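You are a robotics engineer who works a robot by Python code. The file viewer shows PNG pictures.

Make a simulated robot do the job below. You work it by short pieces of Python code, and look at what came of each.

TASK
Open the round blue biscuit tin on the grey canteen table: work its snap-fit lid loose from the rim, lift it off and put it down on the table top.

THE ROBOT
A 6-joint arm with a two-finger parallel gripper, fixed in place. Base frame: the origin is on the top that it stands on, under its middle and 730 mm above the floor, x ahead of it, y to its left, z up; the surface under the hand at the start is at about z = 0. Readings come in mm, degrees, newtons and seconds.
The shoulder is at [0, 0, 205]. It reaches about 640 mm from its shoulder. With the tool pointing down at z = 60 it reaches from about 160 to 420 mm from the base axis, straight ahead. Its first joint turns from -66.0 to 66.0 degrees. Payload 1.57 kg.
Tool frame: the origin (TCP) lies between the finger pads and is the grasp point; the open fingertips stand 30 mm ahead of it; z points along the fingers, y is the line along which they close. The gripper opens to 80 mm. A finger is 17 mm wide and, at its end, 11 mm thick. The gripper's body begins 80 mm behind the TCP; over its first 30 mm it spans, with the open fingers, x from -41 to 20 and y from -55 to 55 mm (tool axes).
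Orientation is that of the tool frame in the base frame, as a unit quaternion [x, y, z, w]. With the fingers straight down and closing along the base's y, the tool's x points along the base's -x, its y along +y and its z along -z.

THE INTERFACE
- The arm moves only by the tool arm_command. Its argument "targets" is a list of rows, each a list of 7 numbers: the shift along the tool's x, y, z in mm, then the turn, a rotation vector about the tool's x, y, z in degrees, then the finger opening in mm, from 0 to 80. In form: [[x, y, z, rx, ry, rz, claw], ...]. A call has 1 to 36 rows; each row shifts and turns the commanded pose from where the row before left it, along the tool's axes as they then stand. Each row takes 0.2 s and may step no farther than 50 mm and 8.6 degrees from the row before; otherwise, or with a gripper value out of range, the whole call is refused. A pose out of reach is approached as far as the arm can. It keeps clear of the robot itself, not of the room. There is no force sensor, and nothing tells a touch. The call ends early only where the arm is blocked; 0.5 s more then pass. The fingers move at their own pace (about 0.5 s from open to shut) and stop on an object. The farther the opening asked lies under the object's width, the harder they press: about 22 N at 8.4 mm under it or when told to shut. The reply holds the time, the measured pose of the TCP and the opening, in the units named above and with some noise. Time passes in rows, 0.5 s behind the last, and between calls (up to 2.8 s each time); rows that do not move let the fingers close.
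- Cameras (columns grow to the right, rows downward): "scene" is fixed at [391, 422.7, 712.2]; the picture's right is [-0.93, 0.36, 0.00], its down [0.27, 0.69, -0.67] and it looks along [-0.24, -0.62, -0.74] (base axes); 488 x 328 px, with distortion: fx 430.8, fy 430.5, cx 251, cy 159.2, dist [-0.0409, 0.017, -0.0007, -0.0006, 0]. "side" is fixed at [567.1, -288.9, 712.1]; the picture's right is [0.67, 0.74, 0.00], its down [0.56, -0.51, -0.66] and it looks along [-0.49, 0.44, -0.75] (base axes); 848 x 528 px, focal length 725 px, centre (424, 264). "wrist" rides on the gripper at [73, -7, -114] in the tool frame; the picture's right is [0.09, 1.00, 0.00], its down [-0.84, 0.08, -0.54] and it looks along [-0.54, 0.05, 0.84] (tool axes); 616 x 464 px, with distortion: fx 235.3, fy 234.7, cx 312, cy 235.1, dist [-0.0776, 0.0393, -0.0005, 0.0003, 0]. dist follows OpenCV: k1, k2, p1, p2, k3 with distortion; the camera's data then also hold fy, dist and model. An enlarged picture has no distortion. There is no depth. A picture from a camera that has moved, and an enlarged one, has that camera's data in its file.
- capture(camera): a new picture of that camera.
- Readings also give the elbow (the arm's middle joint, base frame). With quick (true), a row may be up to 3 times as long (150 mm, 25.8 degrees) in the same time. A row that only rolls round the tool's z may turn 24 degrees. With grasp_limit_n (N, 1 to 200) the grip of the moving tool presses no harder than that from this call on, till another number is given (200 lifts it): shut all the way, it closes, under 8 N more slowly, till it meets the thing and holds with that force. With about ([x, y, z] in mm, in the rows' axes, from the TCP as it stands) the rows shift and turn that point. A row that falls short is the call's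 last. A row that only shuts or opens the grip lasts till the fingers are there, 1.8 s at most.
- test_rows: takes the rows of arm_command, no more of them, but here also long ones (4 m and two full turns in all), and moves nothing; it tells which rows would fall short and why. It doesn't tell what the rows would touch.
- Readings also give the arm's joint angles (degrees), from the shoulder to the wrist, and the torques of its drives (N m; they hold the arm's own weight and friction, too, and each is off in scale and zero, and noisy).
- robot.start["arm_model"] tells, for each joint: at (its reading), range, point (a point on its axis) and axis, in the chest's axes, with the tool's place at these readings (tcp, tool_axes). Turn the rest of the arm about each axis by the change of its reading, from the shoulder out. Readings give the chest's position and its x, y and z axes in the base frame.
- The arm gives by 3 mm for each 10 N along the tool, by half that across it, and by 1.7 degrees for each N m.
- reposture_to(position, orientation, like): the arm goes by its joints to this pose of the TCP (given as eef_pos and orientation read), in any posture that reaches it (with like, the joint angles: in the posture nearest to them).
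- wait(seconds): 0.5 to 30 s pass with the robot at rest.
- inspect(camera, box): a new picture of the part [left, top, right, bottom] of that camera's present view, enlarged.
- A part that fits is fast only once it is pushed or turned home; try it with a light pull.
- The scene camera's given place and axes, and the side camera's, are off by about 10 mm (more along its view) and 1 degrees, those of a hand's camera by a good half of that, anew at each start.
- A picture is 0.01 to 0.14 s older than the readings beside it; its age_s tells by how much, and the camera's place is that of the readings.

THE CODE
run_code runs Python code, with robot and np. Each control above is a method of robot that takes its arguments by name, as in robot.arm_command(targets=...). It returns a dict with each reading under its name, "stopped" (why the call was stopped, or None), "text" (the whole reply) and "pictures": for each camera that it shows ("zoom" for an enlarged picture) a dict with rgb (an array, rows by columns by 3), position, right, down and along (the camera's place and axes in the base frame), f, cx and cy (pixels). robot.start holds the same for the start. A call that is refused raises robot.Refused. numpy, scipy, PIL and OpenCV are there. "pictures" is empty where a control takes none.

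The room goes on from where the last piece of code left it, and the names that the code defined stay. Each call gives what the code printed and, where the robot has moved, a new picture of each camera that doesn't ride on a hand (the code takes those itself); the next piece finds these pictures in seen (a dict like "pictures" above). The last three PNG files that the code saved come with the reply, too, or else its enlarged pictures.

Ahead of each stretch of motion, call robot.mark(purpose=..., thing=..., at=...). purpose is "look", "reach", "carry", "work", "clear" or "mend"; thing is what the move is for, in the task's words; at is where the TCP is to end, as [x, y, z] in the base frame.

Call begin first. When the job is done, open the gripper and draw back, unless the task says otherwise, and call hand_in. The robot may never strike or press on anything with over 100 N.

Request:
begin()

```text
The code runs in /workdir/runs/start0.
clock: 0.0
eef_pos: [228.5, -13.4, 280.4]
orientation: [-0.001, 1.0, 0.0, 0.0]
opening: 80.0
joint angles: [-6.8, 4.8, 0.0, 72.4, 0.0, 102.8, 6.8]
joint torques: [-0.07, -2.99, -0.08, -2.06, -0.37, 0.02, 0.0]
elbow: [42.1, 4.7, 430.3]
chest position: [0.3, -1.1, 204.2]
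chest axes: [[1.0, 0.0, 0.0], [0.0, 1.0, 0.0], [0.0, 0.0, 1.0]]
at 0 s; pictures: scene, side
```

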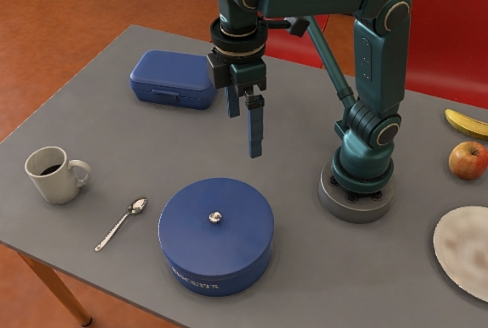

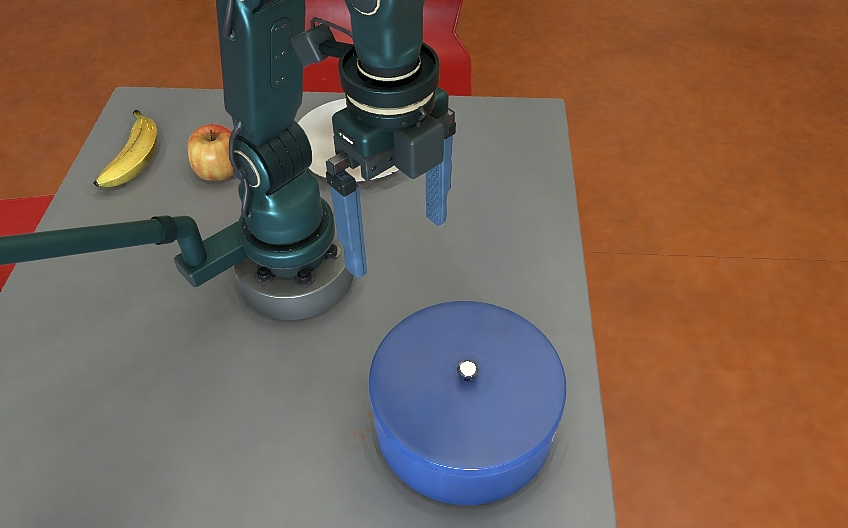

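```python
import json
print({k:v for k,v in robot.start.items() if k not in('pictures',)})
from PIL import Image
a=robot.inspect(camera="side",box=[350,280,590,520])
b=robot.inspect(camera="scene",box=[145,165,290,305])
c=robot.capture(camera="wrist")
for n,r in(('a',a),('b',b),('c',c)):
    for k,p in r['pictures'].items():
        print(n,k,{kk:vv for kk,vv in p.items() if kk!='rgb'},p['rgb'].shape)
        Image.fromarray(p['rgb']).save(n+'.png')
```

```text
{'stopped': None, 'text': 'clock: 0.0\neef_pos: [228.5, -13.4, 280.4]\norientation: [-0.001, 1.0, 0.0, 0.0]\nopening: 80.0\njoint angles: [-6.8, 4.8, 0.0, 72.4, 0.0, 102.8, 6.8]\njoint torques: [-0.07, -2.99, -0.08, -2.06, -0.37, 0.02, 0.0]\nelbow: [42.1, 4.7, 430.3]\nchest position: [0.3, -1.1, 204.2]\nchest axes: [[1.0, 0.0, 0.0], [0.0, 1.0, 0.0], [0.0, 0.0, 1.0]]', 'clock': 0.0, 'eef_pos': [228.5, -13.4, 280.4], 'orientation': [-0.001, 1.0, 0.0, 0.0], 'opening': 80.0, 'joint angles': [-6.8, 4.8, 0.0, 72.4, 0.0, 102.8, 6.8], 'joint torques': [-0.07, -2.99, -0.08, -2.06, -0.37, 0.02, 0.0], 'elbow': [42.1, 4.7, 430.3], 'chest position': [0.3, -1.1, 204.2], 'chest axes': [[1.0, 0.0, 0.0], [0.0, 1.0, 0.0], [0.0, 0.0, 1.0]], 'arm_model': {'at': [-6.79, 4.77, 0.0, 72.43, 0.02, 102.8, 6.82], 'range': [[-64.0, 64.0], [-84.0, 118.0], [0.0, 0.0], [2.0, 147.0], [-164.0, 164.0], [-115.0, 115.0], [-172.0, 172.0]], 'point': [[0.0, 0.0, -105.0], [0.0, 0.0, 0.0], [5.6, 0.7, 67.8], [42.0, 5.0, 224.1], [96.7, 11.5, 260.7], [228.7, -13.5, 289.7], [228.7, -13.4, 230.7]], 'axis': [[0.0, 0.0, -1.0], [-0.1183, 0.993, 0.0], [0.0, 0.0, 0.0], [-0.1183, 0.993, 0.0], [0.9683, 0.1154, 0.2216], [-0.1184, 0.993, 0.0003], [-0.0001, 0.0003, -1.0]], 'slides': [False, False, False, False, False, False, False], 'tcp': [228.6, -13.4, 75.7], 'tool_axes':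 [[-1.0, 0.0004, 0.0001], [0.0004, 1.0, 0.0003], [-0.0001, 0.0003, -1.0]]}}
a zoom {'position': array([ 567.1, -288.9,  712.1]), 'right': array([0.6737, 0.739 , 0.    ]), 'down': array([ 0.5562, -0.507 , -0.6585]), 'along': array([-0.4867,  0.4436, -0.7526]), 'f': 1595.7, 'cx': 322.8, 'cy': -35.2, 'age_s': 0.072} (528, 848, 3)
b zoom {'position': array([391. , 422.7, 712.2]), 'right': array([-0.9321,  0.3621,  0.    ]), 'down': array([ 0.2697,  0.6942, -0.6673]), 'along': array([-0.2416, -0.622 , -0.7448]), 'f': 999.1, 'cx': 322.1, 'cy': -13.6, 'age_s': 0.091} (327, 488, 3)
c wrist {'position': array([157.4, -19.6, 394.1]), 'right': array([-9.320e-02,  9.957e-01,  8.000e-04]), 'down': array([0.8364, 0.0779, 0.5426]), 'along': array([ 0.5401,  0.0513, -0.84  ]), 'f': 235.3, 'cx': 312.0, 'cy': 235.1, 'fy': 234.7, 'dist': array([-0.0776,  0.0393, -0.0005,  0.0003,  0.    ]), 'model': 'radial', 'age_s': 0.062} (464, 616, 3)
at 0 s; pictures: a.png, b.png, c.png
```

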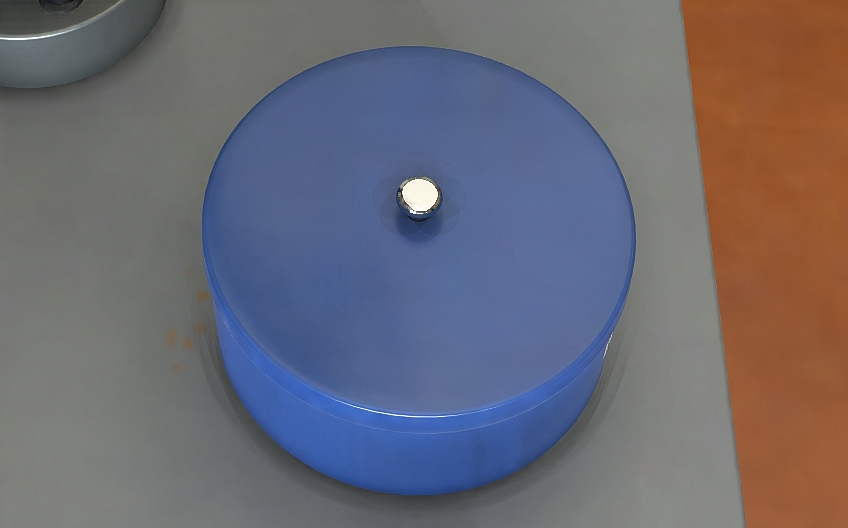

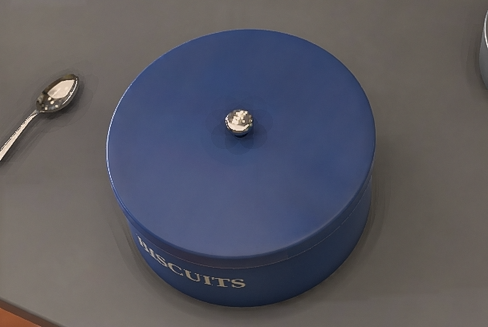

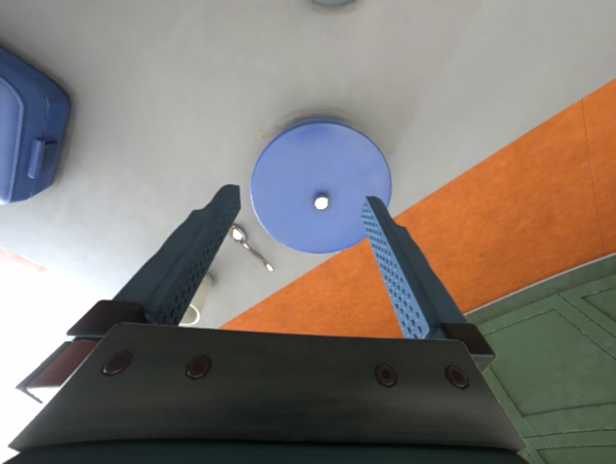

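```python
import cv2
def ray(p,u,v):
    if 'dist' in p and p.get('dist') is not None:
        K=np.array([[p['f'],0,p['cx']],[0,p.get('fy',p['f']),p['cy']],[0,0,1]])
        x,y=cv2.undistortPoints(np.array([[[u,v]]],float),K,np.array(p['dist'],float))[0,0]
    else:
        x,y=(u-p['cx'])/p['f'],(v-p['cy'])/p['f']
    d=np.array(p['right'])*x+np.array(p['down'])*y+np.array(p['along'])
    return np.array(p['position'],float),d/np.linalg.norm(d)
def tri(rs):
    A=np.zeros((3,3));B=np.zeros(3)
    for o,d in rs:
        M=np.eye(3)-np.outer(d,d);A+=M;B+=M@o
    x=np.linalg.solve(A,B)
    return x,[np.linalg.norm(np.cross(x-o,d)) for o,d in rs]
def onz(p,u,v,z):
    o,d=ray(p,u,v);return o+d*(z-o[2])/d[2]
def proj(p,X):
    X=np.atleast_2d(X)-np.array(p['position'])
    c=np.stack([X@np.array(p['right']),X@np.array(p['down']),X@np.array(p['along'])],1)
    K=np.array([[p['f'],0,p['cx']],[0,p.get('fy',p['f']),p['cy']],[0,0,1]])
    return cv2.projectPoints(c,np.zeros(3),np.zeros(3),K,np.array(p.get('dist',np.zeros(5)),float))[0][:,0]
pa,pb,pc=a['pictures']['zoom'],b['pictures']['zoom'],c['pictures']['wrist']
print(tri([ray(pa,419.5,196),ray(pb,238.5,121),ray(pc,321.5,203)]))
print(tri([ray(pa,419.5,196),ray(pb,238.5,121)]))
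d=robot.inspect(camera="side",box=[440,345,496,401])
e=robot.inspect(camera="scene",box=[195,197,235,237])
f=robot.inspect(camera="wrist",box=[235,100,405,270])
for n,r in(('a',d),('b',e),('c',f)):
    for k,p in r['pictures'].items():
        print(n,k,{kk:vv for kk,vv in p.items() if kk!='rgb'},p['rgb'].shape)
        Image.fromarray(p['rgb']).save(n+'.png')
```

```text
(array([298.06211447,   9.8760781 ,  93.95472191]), [np.float64(4.574507046900073), np.float64(1.5209972193457182), np.float64(3.470334873253636)])
(array([299.56626216,  11.87390247,  96.98610995]), [np.float64(2.4336682355721937), np.float64(2.433668235572149)])
a zoom {'position': array([ 567.1, -288.9,  712.1]), 'right': array([0.6737, 0.739 , 0.    ]), 'down': array([ 0.5562, -0.507 , -0.6585]), 'along': array([-0.4867,  0.4436, -0.7526]), 'f': 6838.9, 'cx': 9.1, 'cy': -763.7, 'age_s': 0.072} (528, 848, 3)
b zoom {'position': array([391. , 422.7, 712.2]), 'right': array([-0.9321,  0.3621,  0.    ]), 'down': array([ 0.2697,  0.6942, -0.6673]), 'along': array([-0.2416, -0.622 , -0.7448]), 'f': 3510.7, 'cx': 538.0, 'cy': -308.8, 'age_s': 0.091} (327, 488, 3)
c zoom {'position': array([157.4, -19.6, 394.1]), 'right': array([-9.320e-02,  9.957e-01,  8.000e-04]), 'down': array([0.8364, 0.0779, 0.5426]), 'along': array([ 0.5401,  0.0513, -0.84  ]), 'f': 621.8, 'cx': 286.0, 'cy': 368.1, 'age_s': 0.062} (462, 616, 3)
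at 0 s; pictures: a.png, b.png, c.png
```

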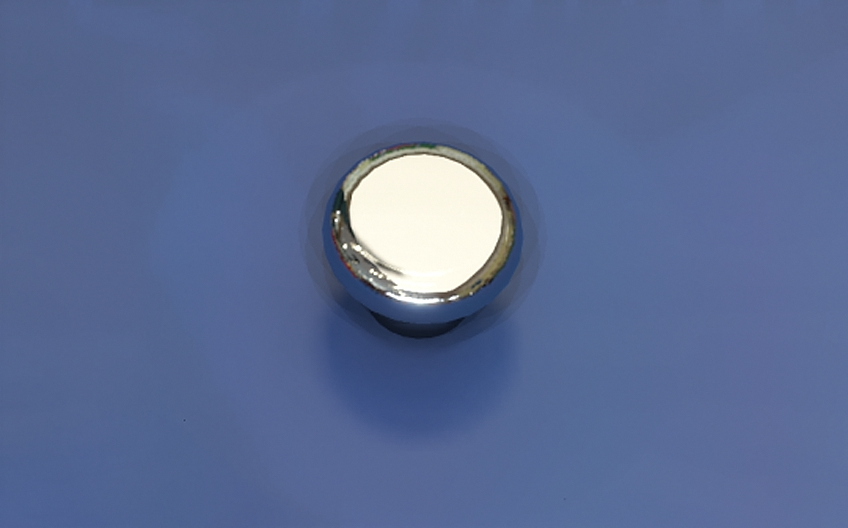

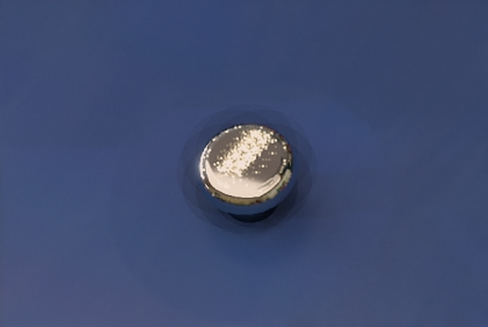

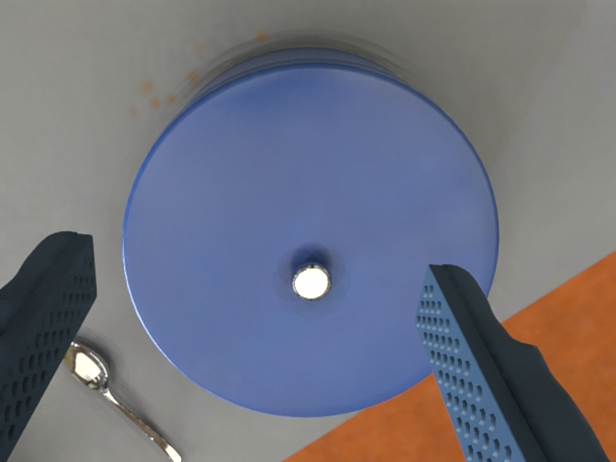

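```python
from scipy.optimize import least_squares
pd_,pe,pf=d['pictures']['zoom'],e['pictures']['zoom'],f['pictures']['zoom']
def circ(p,pts,z):
    P=np.array([onz(p,u,v,z) for u,v in pts])[:,:2]
    r=least_squares(lambda x:np.linalg.norm(P-x[:2],axis=1)-x[2],[300,10,100])
    return r.x.round(1),np.abs(r.fun).max().round(1)
sa=[(203,225),(412,46),(635,240),(425,416),(300,74),(560,96),(300,381),(550,380)]
sabot=[(420,496),(330,476),(520,470),(260,425),(580,410)]
sask=[(420,433),(330,415),(500,421)]
sb=[(107,150),(243,29),(376,135),(240,256),(160,59),(335,62),(150,228),(330,223)]
sbbot=[(245,307),(180,290),(310,288),(350,250)]
sc=[(122,245),(310,65),(499,235),(305,417),(180,120),(440,111),(180,371)]
for z in (60,70,75,80,85,90):
    print(z,circ(pa,sa,z),circ(pb,sb,z),circ(pf,sc,z))
print(circ(pa,sabot,0),circ(pb,sbbot,0))
print(tri([ray(pd_,425,220),ray(pe,247,160),ray(pf,311.5,283)]))
for z in(85,90,95,100):
    print(z,onz(pd_,425,220,z),onz(pe,247,160,z),onz(pf,311.5,283,z))
Image.fromarray(robot.start['pictures']['scene']['rgb']).resize((1464,984),Image.LANCZOS).save('a.png')
g=robot.inspect(camera="side",box=[365,400,505,510]);Image.fromarray(g['pictures']['zoom']['rgb']).save('b.png')
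h=robot.inspect(camera="scene",box=[170,245,260,305]);Image.fromarray(h['pictures']['zoom']['rgb']).save('c.png')
```

```text
60 (array([293.2,  22.4, 102.3]), np.float64(0.7)) (array([292.7,  -2.1, 102.7]), np.float64(2.1)) (array([303.4,   8.4, 107.6]), np.float64(0.8))
70 (array([297.4,  17.6, 100.7]), np.float64(0.7)) (array([294.2,   4.4, 101.1]), np.float64(2.1)) (array([299. ,   7.6, 104.3]), np.float64(0.8))
75 (array([299.5,  15.2, 100. ]), np.float64(0.7)) (array([294.9,   7.6, 100.3]), np.float64(2.1)) (array([296.8,   7.2, 102.7]), np.float64(0.7))
80 (array([301.6,  12.8,  99.2]), np.float64(0.7)) (array([295.7,  10.9,  99.5]), np.float64(2.1)) (array([294.6,   6.8, 101.1]), np.float64(0.7))
85 (array([303.7,  10.4,  98.4]), np.float64(0.7)) (array([296.4,  14.2,  98.7]), np.float64(2.1)) (array([292.4,   6.3,  99.5]), np.float64(0.7))
90 (array([305.8,   8. ,  97.6]), np.float64(0.6)) (array([297.2,  17.4,  97.9]), np.float64(2.0)) (array([290.3,   5.9,  97.9]), np.float64(0.7))
(array([305.5,   8.9,  95. ]), np.float64(0.4)) (array([296.9,  17.1,  93.9]), np.float64(0.2))
(array([297.64312246,   9.99925133,  95.05993624]), [np.float64(4.873606931261373), np.float64(1.8215020481651842), np.float64(3.529210998414774)])
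85 [296.42582819  18.69674994  85.        ] [294.48440014   2.02742897  85.        ] [300.01293869   7.9457052   85.        ]
90 [298.58397021  16.24421646  90.        ] [295.25381659   5.38100495  90.        ] [297.70603253   7.50012601  90.        ]
95 [300.74211223  13.79168297  95.        ] [296.02323304   8.73458093  95.        ] [295.39912638   7.05454683  95.        ]
100 [302.90025424  11.33914948 100.        ] [296.7926495   12.08815691 100.        ] [293.09222022   6.60896764 100.        ]
at 0 s; pictures: a.png, b.png, c.png
```

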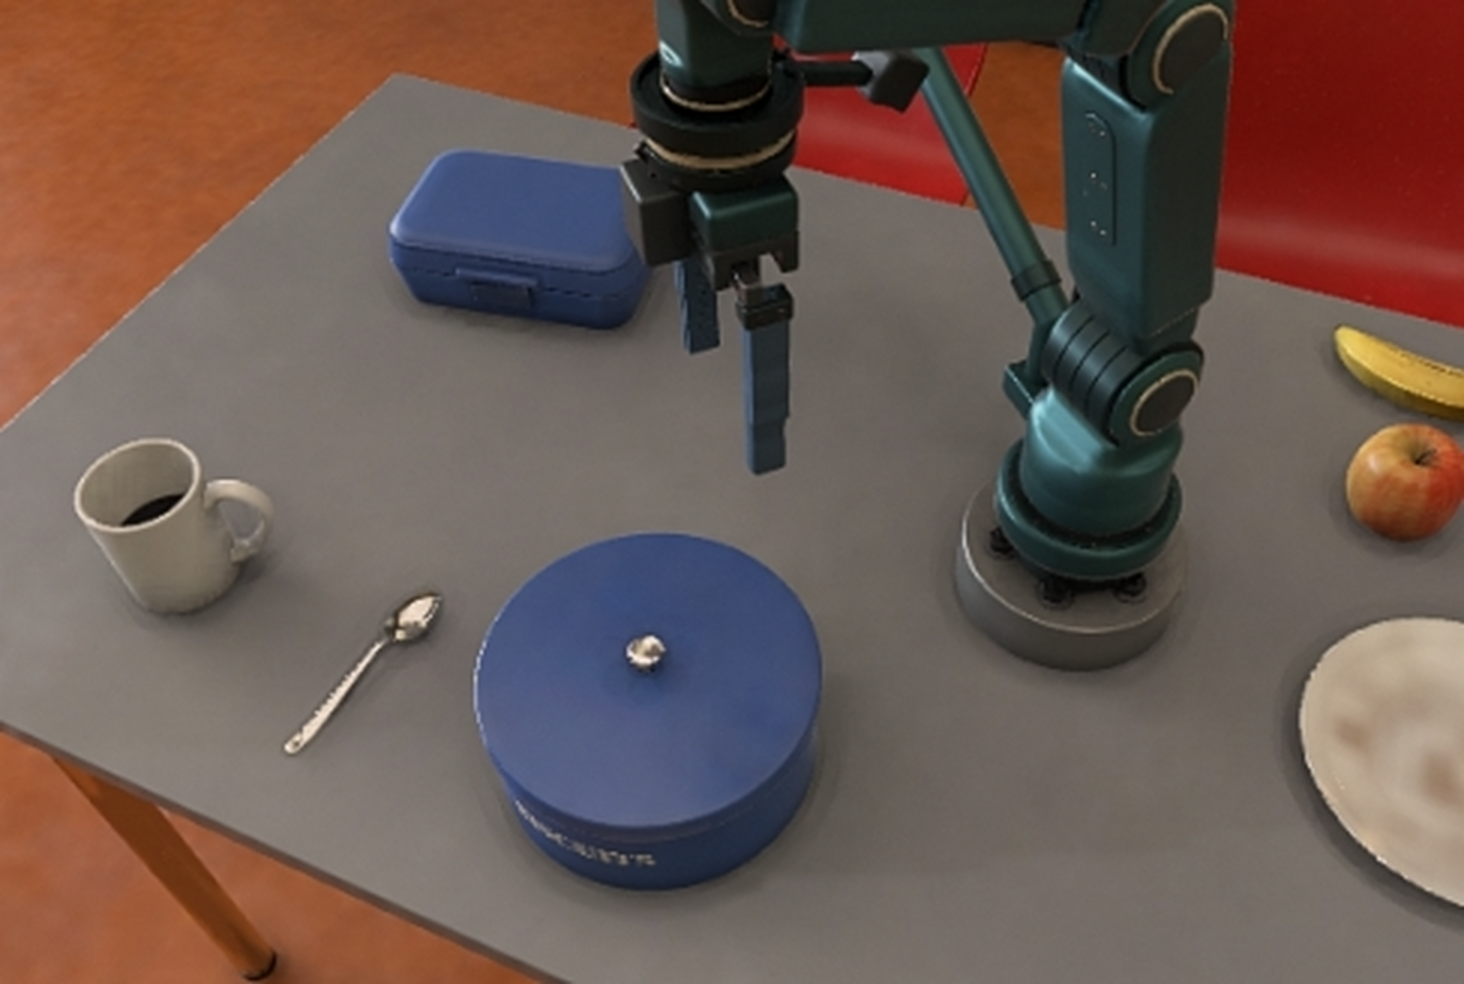

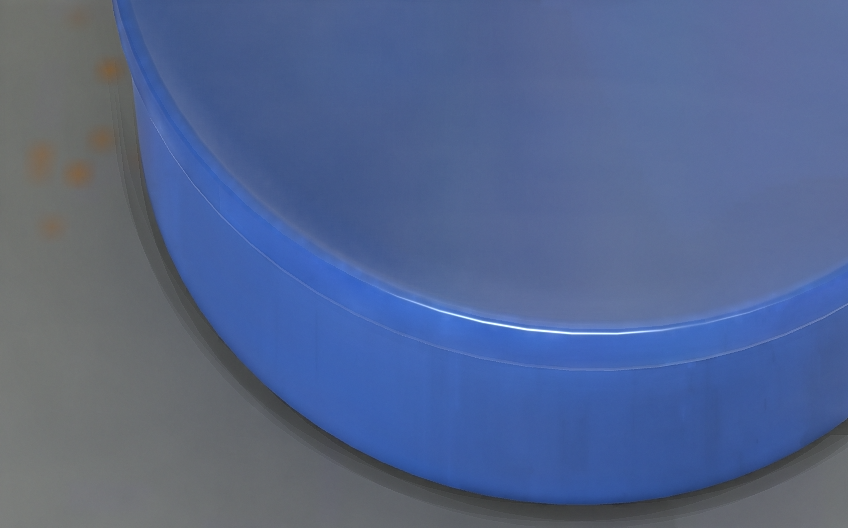

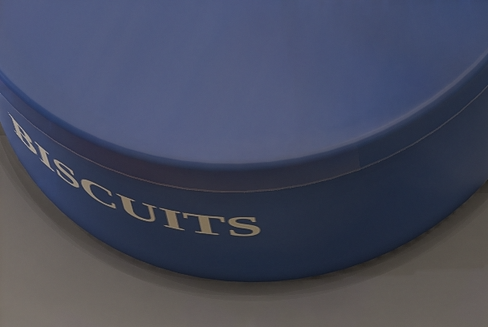

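```python
S0=robot.start['pictures']
xs=np.arange(560,-300,-1.0);ys=np.arange(500,-600,-1.0)
G=np.stack([np.repeat(xs,len(ys)),np.tile(ys,len(xs)),np.zeros(len(xs)*len(ys))],1)
def top(p):
    X=G-np.array(p['position'])
    z=X@np.array(p['along']);x=X@np.array(p['right'])/z;y=X@np.array(p['down'])/z
    k=p.get('dist',np.zeros(5));r2=x*x+y*y;s=1+k[0]*r2+k[1]*r2*r2
    u=(p['f']*x*s+p['cx']).reshape(len(xs),-1).astype('f4');v=(p['f']*y*s+p['cy']).reshape(len(xs),-1).astype('f4')
    im=cv2.remap(p['rgb'],u,v,cv2.INTER_LINEAR)
    for xx in range(-200,501,100):
        cv2.line(im,(0,560-xx),(1100,560-xx),(255,255,0),1);cv2.putText(im,str(xx),(2,558-xx),0,.5,(255,255,255),1)
    for yy in range(-500,401,100):
        cv2.line(im,(500-yy,0),(500-yy,860),(255,255,0),1);cv2.putText(im,str(yy),(502-yy,14),0,.5,(255,255,255),1)
    return im
Image.fromarray(top(S0['scene'])).save('a.png')
Image.fromarray(top(S0['side'])).save('b.png')
g=robot.inspect(camera="side",box=[320,170,470,290])['pictures']['zoom']
h=robot.inspect(camera="scene",box=[205,85,285,165])['pictures']['zoom']
def draw(p,pts,col=(255,0,0)):
    im=p['rgb'].copy()
    for u,v in proj(p,np.array(pts,float)): cv2.circle(im,(int(round(u)),int(round(v))),2,col,-1)
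    return im
tips=[[228.5+dx,-13.4+s*dy,250.4] for s in(-1,1) for dx in(-8.5,8.5) for dy in(40,51)]
i1=draw(g,tips);i2=draw(h,tips)
im=np.zeros((528+654,976,3),'u1');im[:528,:848]=i1;im[528:]=cv2.resize(i2,(976,654))
Image.fromarray(im).save('c.png')
print(proj(g,np.array(tips)).round(1),proj(h,np.array(tips)).round(1))
```

```text
[[244.2 370.3]
 [199.6 398.8]
 [299.7 419. ]
 [255.  448.3]
 [548.3 175.4]
 [587.5 150.3]
 [604.6 218.9]
 [644.  193.1]] [[234.9 126.8]
 [225.  109. ]
 [193.5 137.6]
 [184.  119.6]
 [313.  267.6]
 [324.7 288.8]
 [268.8 280.3]
 [280.1 301.7]]
at 0 s; pictures: a.png, b.png, c.png
```

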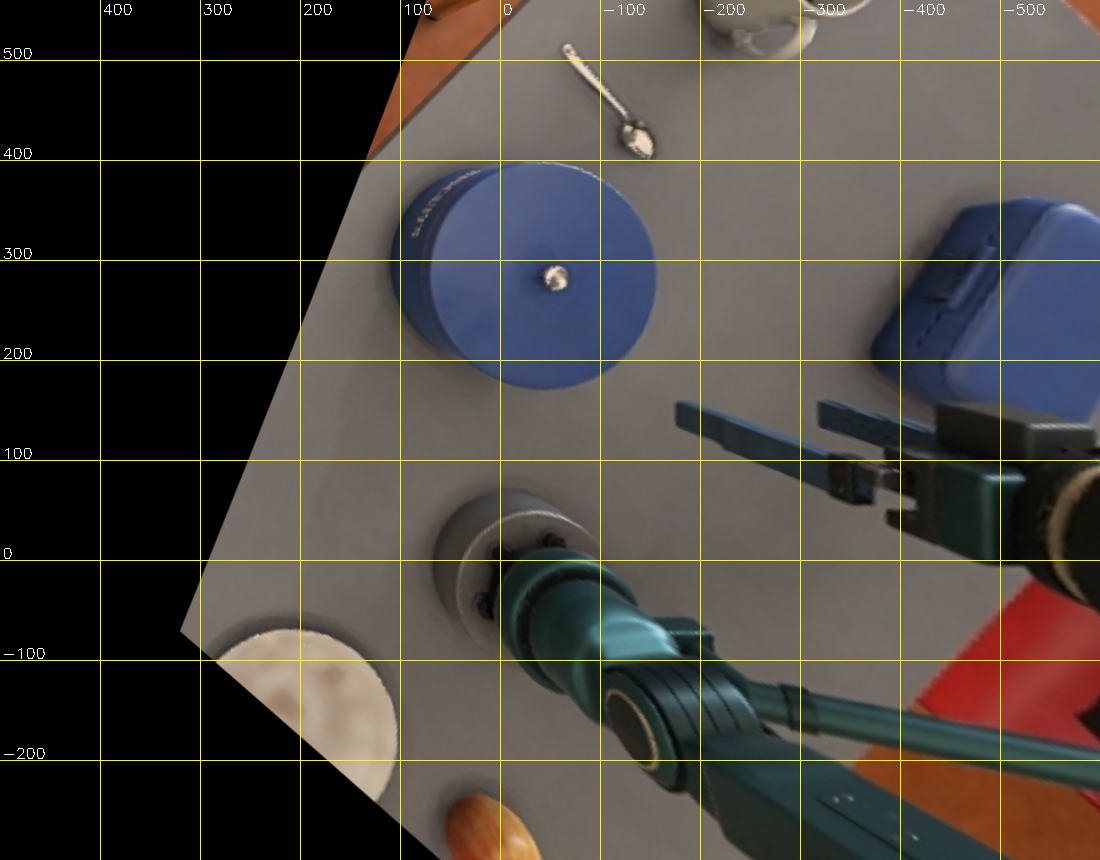

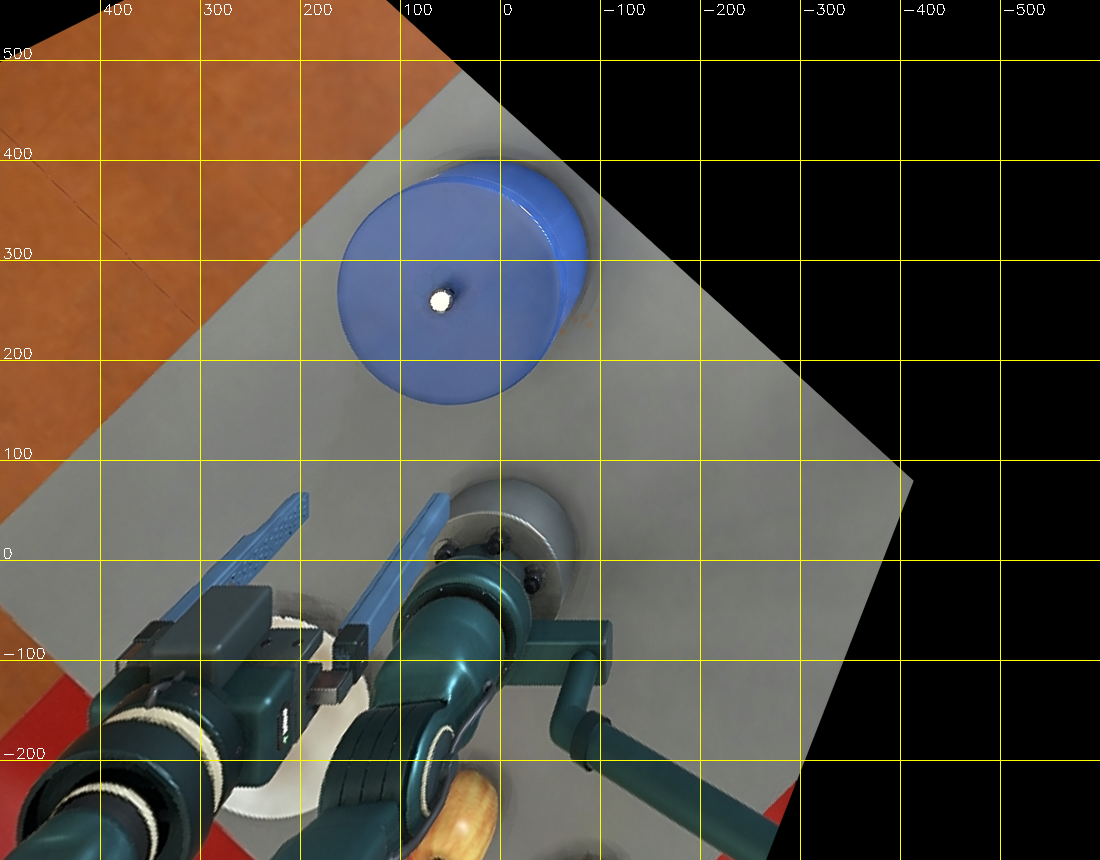

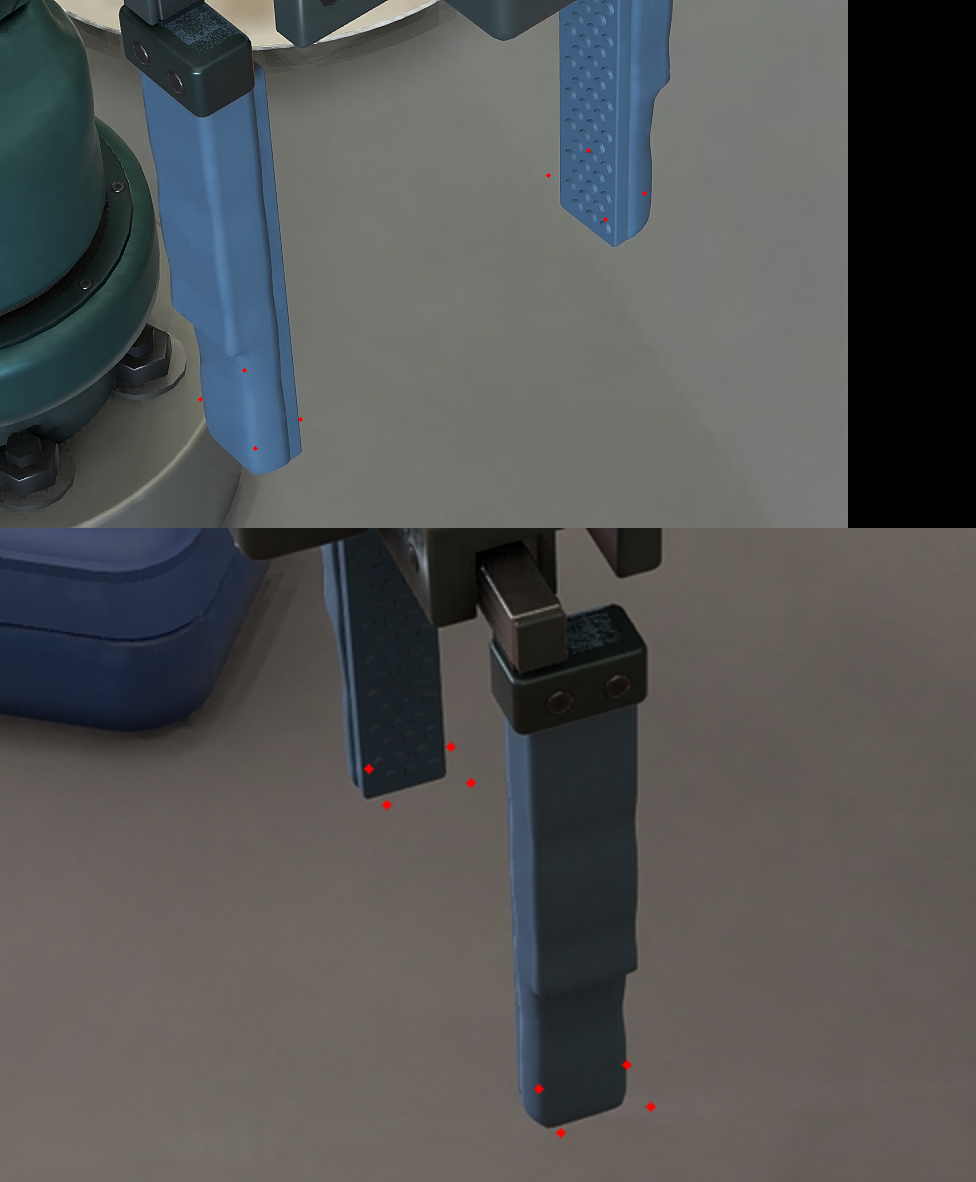

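```python
from scipy.spatial.transform import Rotation as Rot
def adj(p,x):
    q=dict(p);R=Rot.from_rotvec(np.radians(x[3:6])).as_matrix()
    q['position']=np.array(p['position'])+x[:3]
    for k in('right','down','along'):q[k]=R@np.array(p[k])
    return q
def miss(p,uv,X):
    o,dd=ray(p,*uv);v=np.array(X)-o;return v-dd*(v@dd)
def cres(p,pts,c,z,r):
    return np.array([np.linalg.norm(onz(p,u,v,z)[:2]-c)-r for u,v in pts])
T0=np.array([228.5,-13.4,250.4])
def res(x):
    s,n,w=x[0:6],x[6:12],x[12:18];cx,cy,zl,zk,rl,rb=x[18:24];C=np.array([cx,cy])
    r=[s[:3]/7,s[3:]/.7,n[:3]/7,n[3:]/.7,w[:3]/4,w[3:]/.5]
    G_,H_=adj(g,s),adj(h,n)
    r+=[miss(G_,(561,205),T0+[-8.5,40,0]),miss(G_,(615,246),T0+[8.5,40,0]),miss(G_,(301,453),T0+[8.5,-40,0])]
    r+=[miss(H_,(223,124.5),T0+[-8.5,-40,0]),miss(H_,(183.5,135),T0+[8.5,-40,0])]
    W=adj(pf,w)
    r+=[miss(W,(92,235),T0+[-8.5,-40,0]),miss(W,(97,296),T0+[8.5,-40,0]),miss(W,(430,265),T0+[-8.5,40,0]),miss(W,(416,324),T0+[8.5,40,0])]
    K=[cx,cy,zk]
    r+=[miss(adj(pd_,s),(425,220),K)*2,miss(adj(pe,n),(247,160),K)*2,miss(W,(311.5,283),K)*2]
    r+=[cres(adj(pa,s),sa,C,zl,rl),cres(adj(pb,n),sb,C,zl,rl)/2,cres(W,sc,C,zl,rl),cres(adj(pa,s),sabot,C,0,rb),cres(adj(pb,n),sbbot,C,0,rb)]
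    return np.concatenate(r)
sol=least_squares(res,np.r_[np.zeros(18),298,10,85,100,98,95])
print(sol.x.round(1));print(np.sqrt(np.diag(np.linalg.inv(sol.jac.T@sol.jac)))[18:].round(1));print(sol.fun.round(1))
```

```text
[-4.300e+00  5.800e+00 -3.600e+00  0.000e+00  4.000e-01  2.000e-01
 -2.500e+00 -8.000e-01 -3.100e+00 -2.000e-01 -5.000e-01 -7.000e-01
  5.500e+00  4.500e+00 -3.300e+00  5.000e-01 -0.000e+00  3.000e-01
  2.957e+02  1.410e+01  8.650e+01  1.032e+02  9.800e+01  9.550e+01]
[1.  0.9 1.8 1.5 0.6 1.4]
[-0.6  0.8 -0.5  0.   0.6  0.2 -0.4 -0.1 -0.4 -0.3 -0.8 -1.   1.4  1.1
 -0.8  1.1 -0.   0.6 -0.5 -0.4  0.1  0.2 -0.2 -0.3  0.4  0.9  0.1 -0.7
  0.2  0.   0.1  0.2 -0.3 -0.2  0.5 -0.2  0.6  0.5  0.2 -0.1 -0.5 -0.2
  0.4 -0.7 -0.  -0.2 -0.1  0.   0.1  0.1 -0.1  0.1  0.4  0.1  0.1  0.3
  0.2  0.2 -0.3  0.  -0.  -0.6  0.1  0.7  0.9  0.4 -0.6 -1.1 -0.5  0.6
  0.4 -0.   0.3 -0.2 -0.7 -0.2  0.1  0.3 -0.2  0.5  0.1 -0.5  0.5 -0.4
  0.  -0.2]
at 0 s; pictures: none, as the robot has not moved
```

```python
cmdP=np.array([228.5,-13.4,280.4]);cmdR=Rot.from_quat([0,1,0,0]);cmdG=80.
DOWN=Rot.from_quat([0,1,0,0])
def rows_for(poses):
    P,R=cmdP.copy(),cmdR;rows=[]
    for p,r,gr in poses:
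        p=np.array(p,float)
        rows.append([*R.inv().apply(p-P),*np.degrees((R.inv()*r).as_rotvec()),gr]);P,R=p,r
    return [[float(round(v,4)) for v in row] for row in rows]
def run(poses,**k):
    global cmdP,cmdR,cmdG,last
    last=robot.arm_command(targets=rows_for(poses),**k)
    cmdP,cmdR,cmdG=np.array(poses[-1][0],float),poses[-1][1],poses[-1][2]
    print(last['text']);return last
def line(p,r=None,gr=None,n=5,ease=True,frm=None):
    P0,R0,G0=frm if frm else (cmdP,cmdR,cmdG)
    r=R0 if r is None else r;gr=G0 if gr is None else gr
    rv=(R0.inv()*r).as_rotvec();out=[]
    for i in range(1,n+1):
        t=i/n;s=t*t*(3-2*t) if ease else t
        out.append((P0+(np.array(p,float)-P0)*s,R0*Rot.from_rotvec(rv*s),G0+(gr-G0)*s))
    return out
robot.mark(purpose="reach",thing="knob of the biscuit tin's lid",at=[295.7,14.1,119.5])
goal=np.array([295.7,14.1,148]);poses=[]
for i in range(1,8):
    t=i/7;s=t*t*(3-2*t);sxy=1-(1-s)**1.6
    poses.append((np.r_[cmdP[:2]+(goal[:2]-cmdP[:2])*sxy,cmdP[2]+(goal[2]-cmdP[2])*s],DOWN,80-36*s))
r1=run(poses)
w1=robot.inspect(camera="wrist",box=[232,150,392,270])['pictures']['zoom']
s1=robot.inspect(camera="side",box=[410,310,530,400])['pictures']['zoom']
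n1=robot.inspect(camera="scene",box=[180,180,250,235])['pictures']['zoom']
for n,p in(('a',w1),('b',s1),('c',n1)):Image.fromarray(p['rgb']).save(n+'.png')
```

```text
clock: 2.2
eef_pos: [295.7, 13.5, 148.7]
orientation: [-0.001, 1.0, 0.001, 0.001]
opening: 44.6
joint angles: [-10.3, 21.2, 0.0, 89.1, 0.1, 69.6, 10.3]
joint torques: [-0.16, -4.26, -0.11, -2.0, -0.35, -0.05, 0.03]
elbow: [103.8, 17.2, 409.0]
joints allow a turn about the tool's z of: [160.0, -180.0]
chest position: [0.3, -1.1, 204.2]
chest axes: [[1.0, 0.0, 0.0], [0.0, 1.0, 0.0], [0.0, 0.0, 1.0]]
at 2 s; pictures: scene, side, a.png, b.png, c.png
```

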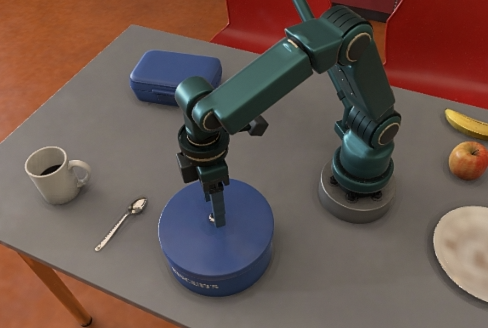

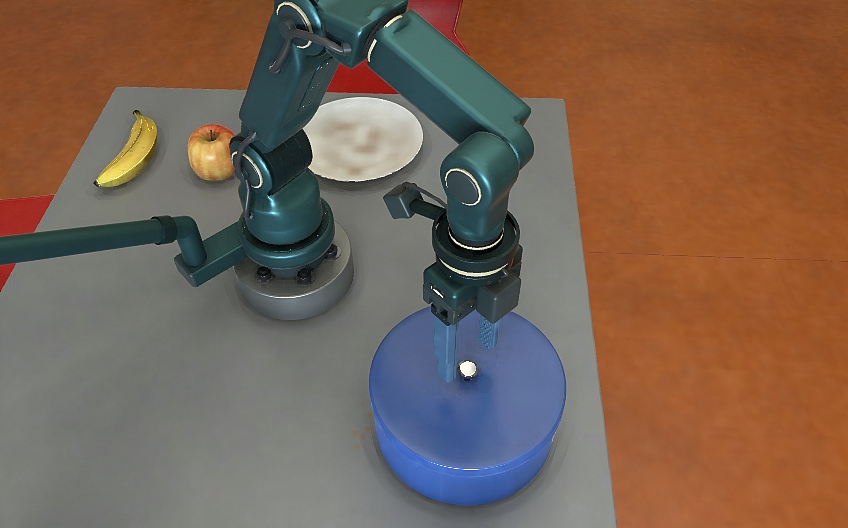

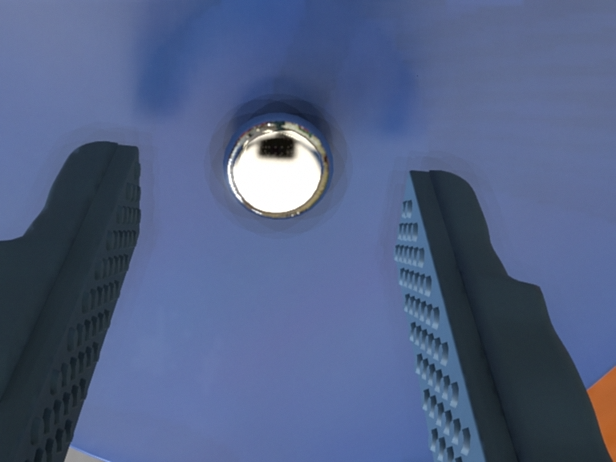

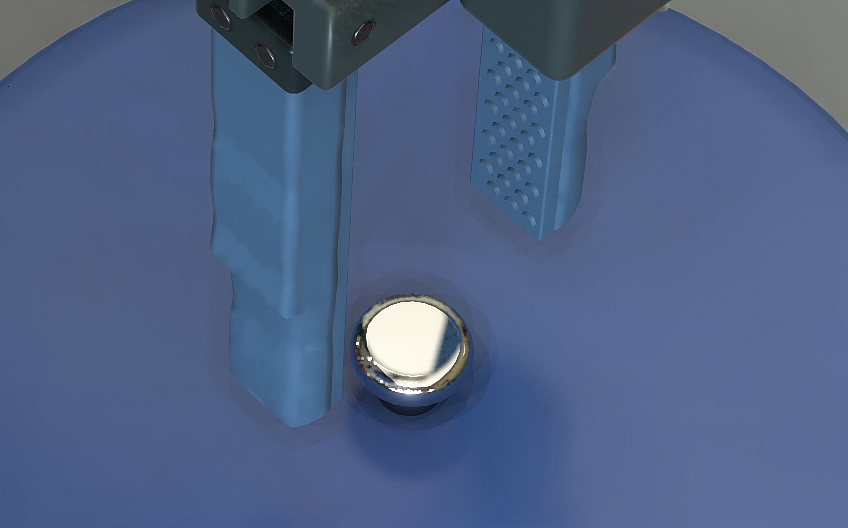

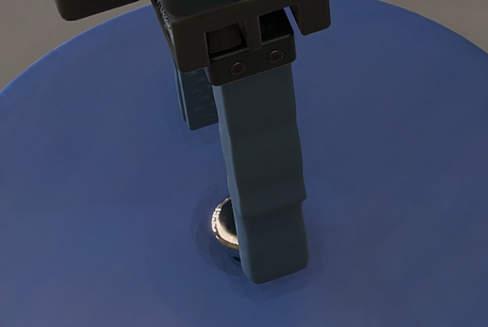

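```python
T1=np.array([295.7,13.5,118.7]);hw=22.3
def res2(x):
    s,n,w=x[0:6],x[6:12],x[12:18];cx,cy,zl,zk,rl,rb=x[18:24];K=[cx,cy,zk]
    S,N,W=adj(s1,s),adj(n1,n),adj(w1,w)
    r=[miss(S,(471,181),T1+[-8.5,hw,0]),miss(S,(541,241),T1+[8.5,hw,0]),miss(S,(342,402),T1+[8.5,-hw,0]),
       miss(N,(217,123),T1+[-8.5,-hw,0]),miss(N,(190,131),T1+[8.5,-hw,0]),
       miss(W,(138,147),T1+[-8.5,-hw,0]),miss(W,(410,171),T1+[-8.5,hw,0]),miss(W,(140,226),T1+[8.5,-hw,0]),miss(W,(394,252),T1+[8.5,hw,0]),
       miss(W,(277.5,171),K),miss(S,(413,339),K)]
    return np.r_[res(x),np.concatenate(r)*3]
sol2=least_squares(res2,sol.x)
print(sol2.x.round(1));print(np.sqrt(np.diag(np.linalg.inv(sol2.jac.T@sol2.jac)))[18:].round(1));print((sol2.fun[-33:]/3).round(1))
X=sol2.x
# knob silhouette: head ring and stem foot
Sd=adj(pd_,X[:6])
for nm,uv,rad in(('head low edge',(422,323),10.7),('stem foot',(420,338),7)):
    for rr in (rad-1,rad,rad+1):
        z=least_squares(lambda z:np.linalg.norm(onz(Sd,*uv,z[0])[:2]-X[18:20])-rr,[85]).x
        print(nm,rr,z)
print('head dia',200/6838.9*np.dot(np.r_[X[18:20],X[21]]-Sd['position'],Sd['along']))
```

```text
[-4.200e+00  9.600e+00 -4.000e+00 -2.000e-01  3.000e-01  4.000e-01
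  1.900e+00 -4.600e+00 -1.300e+00  1.000e-01 -2.000e-01 -1.200e+00
  8.300e+00  7.200e+00 -3.000e+00  1.000e-01  5.000e-01  4.000e-01
  2.956e+02  1.450e+01  8.550e+01  1.033e+02  9.790e+01  9.590e+01]
[0.2 0.2 0.8 0.5 0.4 0.6]
[ 0.2 -0.4 -0.3  0.6 -0.3 -0.5  0.5  0.9  0.2 -5.5  0.4  0.6  3.3 -0.1
 -0.5 -0.6  0.5 -0.3 -0.4 -0.4 -0.2  1.4  0.4  0.7  0.8 -0.1  0.4 -0.6
  0.4 -0.2 -0.4 -0.2  0.1]
head low edge 9.7 [97.29784186]
head low edge 10.7 [98.88084083]
head low edge 11.7 [100.46266539]
stem foot 6 [88.49849469]
stem foot 7 [90.09595358]
stem foot 8 [91.68993687]
head dia 20.911451190587727
at 2 s; pictures: none, as the robot has not moved
```

```python
def res3(x):
    r=res2(x);n=len(r)-33
    return np.delete(r,[n+9,n+10,n+11])
sol3=least_squares(res3,sol.x);X=sol3.x
print(X.round(1).tolist());print((sol3.fun[-30:]/3).round(1))
Sd=adj(pd_,X[:6])
for nm,uv,rad in(('head low edge',(422,323),10.4),('stem foot',(420,338),6)):
    for rr in (rad-1,rad,rad+1):
        z=least_squares(lambda z:np.linalg.norm(onz(Sd,*uv,z[0])[:2]-X[18:20])-rr,[85]).x
        print(nm,rr,z)
z=least_squares(lambda z:cres(adj(pa,X[:6]),sask,X[18:20],z[0],X[22]),[75]).x;print('skirt bottom',z)
```

```text
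[-6.0, 10.3, -0.9, -0.2, -0.0, 0.5, -3.1, -0.8, -0.9, -0.1, -0.7, -0.8, 8.0, 7.2, -3.5, 0.0, 0.2, 0.4, 296.7, 14.4, 85.6, 103.0, 97.9, 96.2]
[-0.2 -0.4 -0.1  0.3 -0.4 -0.3  0.1  0.9  0.4  0.   0.2 -0.1 -0.7  0.5
 -0.4 -0.6 -0.3 -0.3  1.3  0.4  0.6  0.7 -0.1  0.3  0.   0.3  0.   0.1
 -0.2 -0.1]
head low edge 9.4 [97.39232031]
head low edge 10.4 [98.98842138]
head low edge 11.4 [100.58398449]
stem foot 5 [87.39061898]
stem foot 6 [88.99872628]
stem foot 7 [90.60470299]
skirt bottom [68.74411645]
at 2 s; pictures: none, as the robot has not moved
```

```python
GP=np.array([296.7,14.7,119.5])
robot.mark(purpose="reach",thing="knob of the biscuit tin's lid",at=GP.tolist())
poses=line(GP,gr=36,n=4)+[(GP,DOWN,0)]
r2=run(poses)
def looks(sbox=[350,280,590,520],nbox=[145,165,290,305],wbox=[232,150,392,270]):
    global w1,s1,n1
    w1=robot.inspect(camera="wrist",box=wbox)['pictures']['zoom']
    s1=robot.inspect(camera="side",box=sbox)['pictures']['zoom']
    n1=robot.inspect(camera="scene",box=nbox)['pictures']['zoom']
    for n,p in(('a',w1),('b',s1),('c',n1)):Image.fromarray(p['rgb']).save(n+'.png')
    return w1,s1,n1
L2=looks()
```

```text
clock: 3.9
eef_pos: [297.0, 14.3, 120.2]
orientation: [-0.001, 1.0, 0.0, 0.0]
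opening: 20.0
joint angles: [-10.5, 23.7, 0.0, 94.3, 0.1, 62.1, 10.5]
joint torques: [0.14, -4.41, -0.18, -2.07, -0.17, 0.12, -0.09]
elbow: [110.9, 23.9, 403.1]
joints allow a turn about the tool's z of: [160.0, -180.0]
chest position: [0.3, -1.1, 204.2]
chest axes: [[1.0, 0.0, 0.0], [0.0, 1.0, 0.0], [0.0, 0.0, 1.0]]
at 4 s; pictures: scene, side, a.png, b.png, c.png
```

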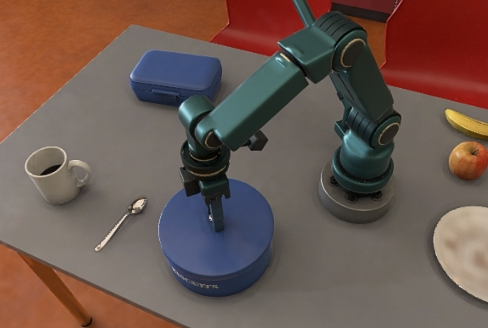

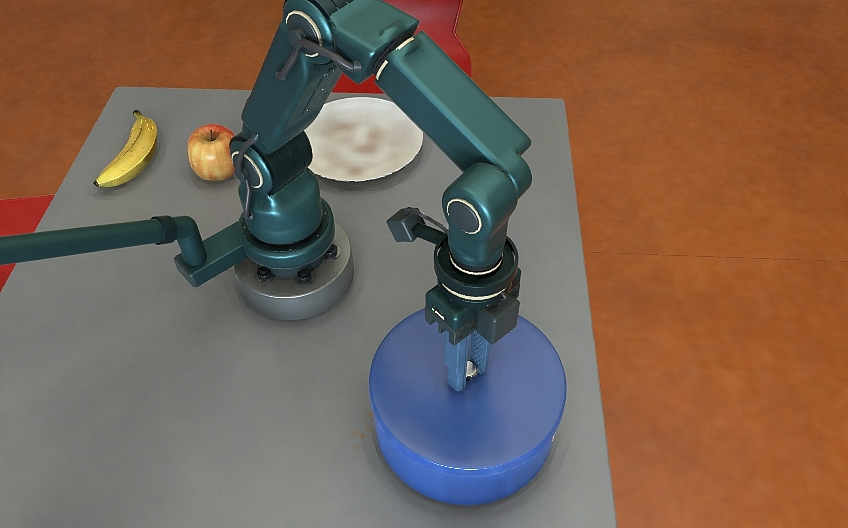

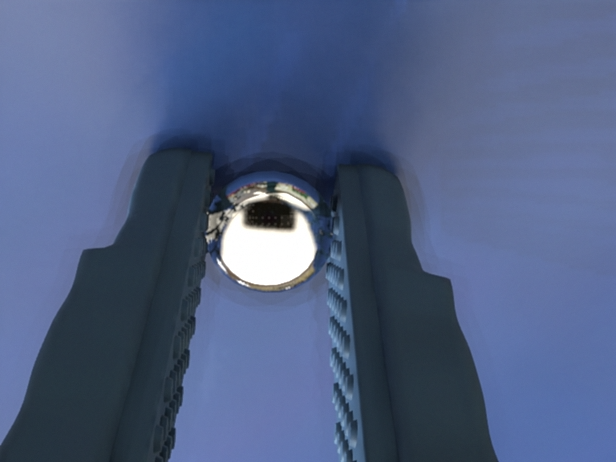

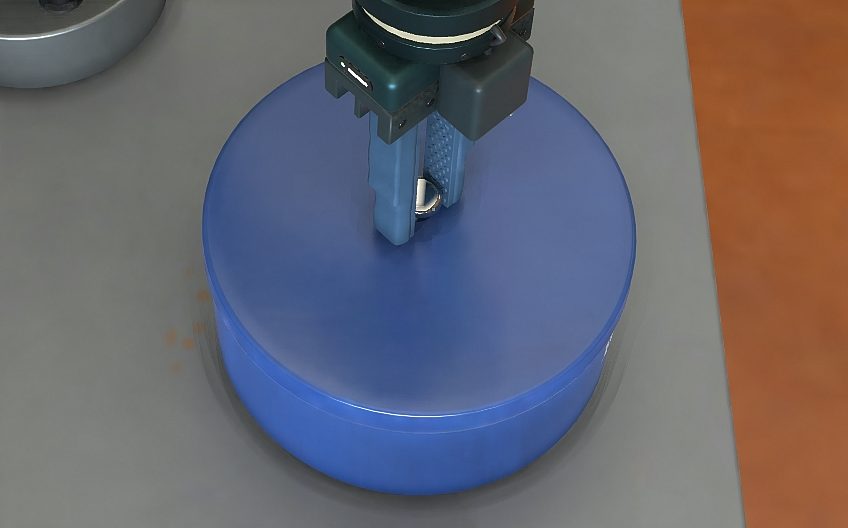

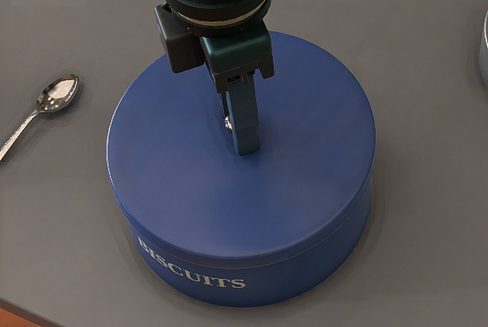

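```python
def tilt(deg,up,side=1):
    piv=np.array([296.7,14.4+side*97,85.]);R=Rot.from_rotvec([np.radians(-side*deg),0,0])
    return (piv+R.apply(GP-piv)+[0,0,up],R*DOWN,0)
poses=[tilt(2.5*t,2*t) for t in np.linspace(0,1,6)[1:]]
robot.mark(purpose="work",thing="snap-fit lid of the biscuit tin",at=poses[-1][0].round(1).tolist())
print(poses[-1][0])
r3=run(poses)
L3=looks()
```

```text
[296.7         16.29690584 125.6851584 ]
clock: 5.1
eef_pos: [297.4, 17.1, 124.6]
orientation: [0.0, 1.0, -0.019, 0.001]
opening: 19.6
joint angles: [-12.6, 23.3, 0.0, 93.9, -2.5, 63.2, 13.7]
joint torques: [-0.38, -5.15, -0.12, -2.33, -0.51, 0.12, 0.03]
elbow: [108.7, 23.0, 404.5]
joints allow a turn about the tool's z of: [150.0, -180.0]
chest position: [0.3, -1.1, 204.2]
chest axes: [[1.0, 0.0, 0.0], [0.0, 1.0, 0.0], [0.0, 0.0, 1.0]]
at 5 s; pictures: scene, side, a.png, b.png, c.png
```

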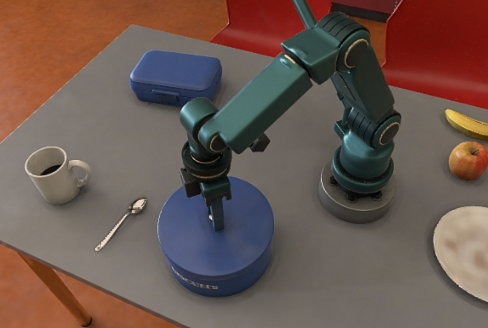

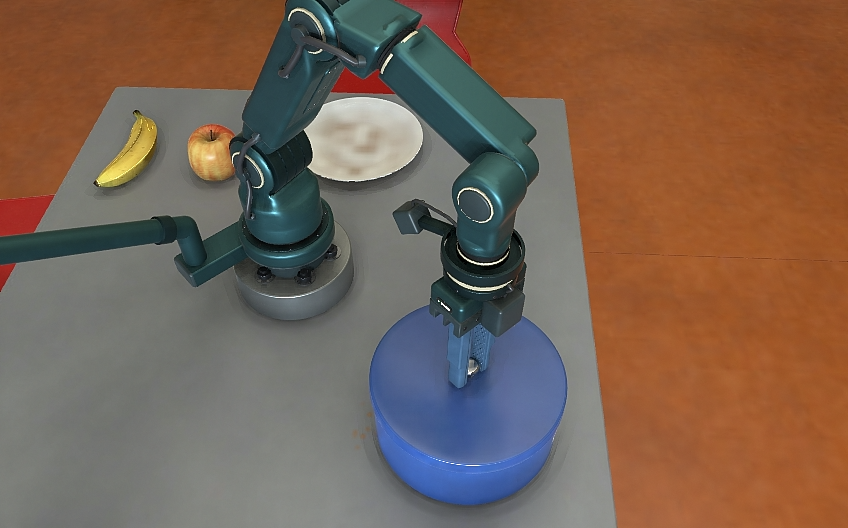

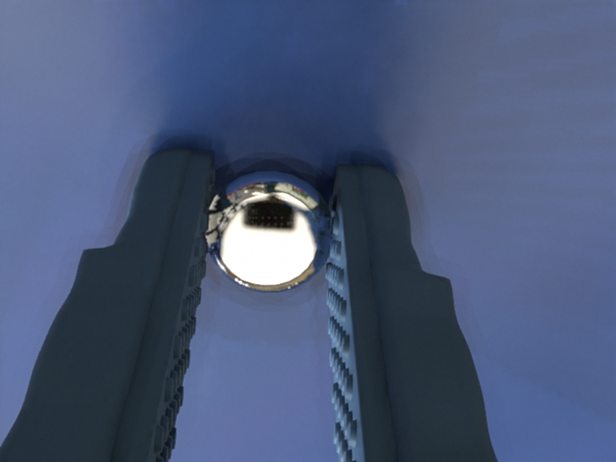

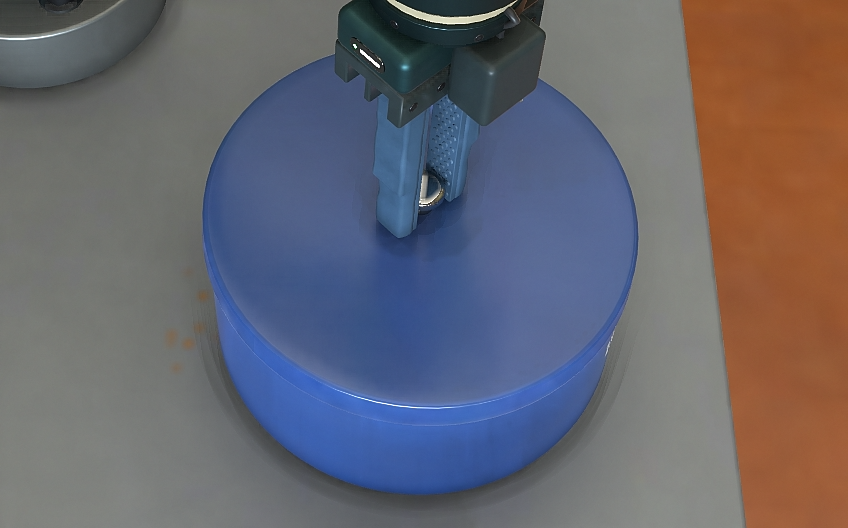

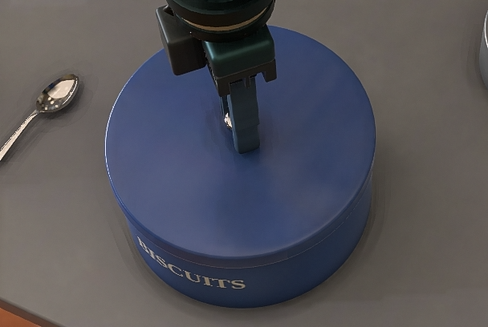

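```python
def cmp(A,B,name):
    a_=cv2.cvtColor(A['rgb'],cv2.COLOR_RGB2GRAY).astype(float);b_=cv2.cvtColor(B['rgb'],cv2.COLOR_RGB2GRAY).astype(float)
    Image.fromarray(np.clip(128+4*(b_-a_),0,255).astype('u1')).save(name)
cmp(L2[1],L3[1],'a.png');cmp(L2[2],L3[2],'b.png')
def foot(p,u,v0,v1):
    col=p['rgb'][v0:v1,u-6:u+7].astype(float).mean(1);bl=col[:,2]-col[:,0]
    m=(bl[:4].mean()+bl[-4:].mean())/2;i=np.where(bl<m)[0][0]
    return round(v0+i-1+(bl[i-1]-m)/(bl[i-1]-bl[i]),2)
for L in(L2,L3):print(foot(L[1],420,475,512),foot(L[1],300,440,480),foot(L[2],245,295,320))
Image.fromarray(robot.inspect(camera="side",box=[365,400,505,510])['pictures']['zoom']['rgb']).save('c.png')
```

```text
494.41 458.99 306.59
493.9 457.7 307.45
at 5 s; pictures: a.png, b.png, c.png
```

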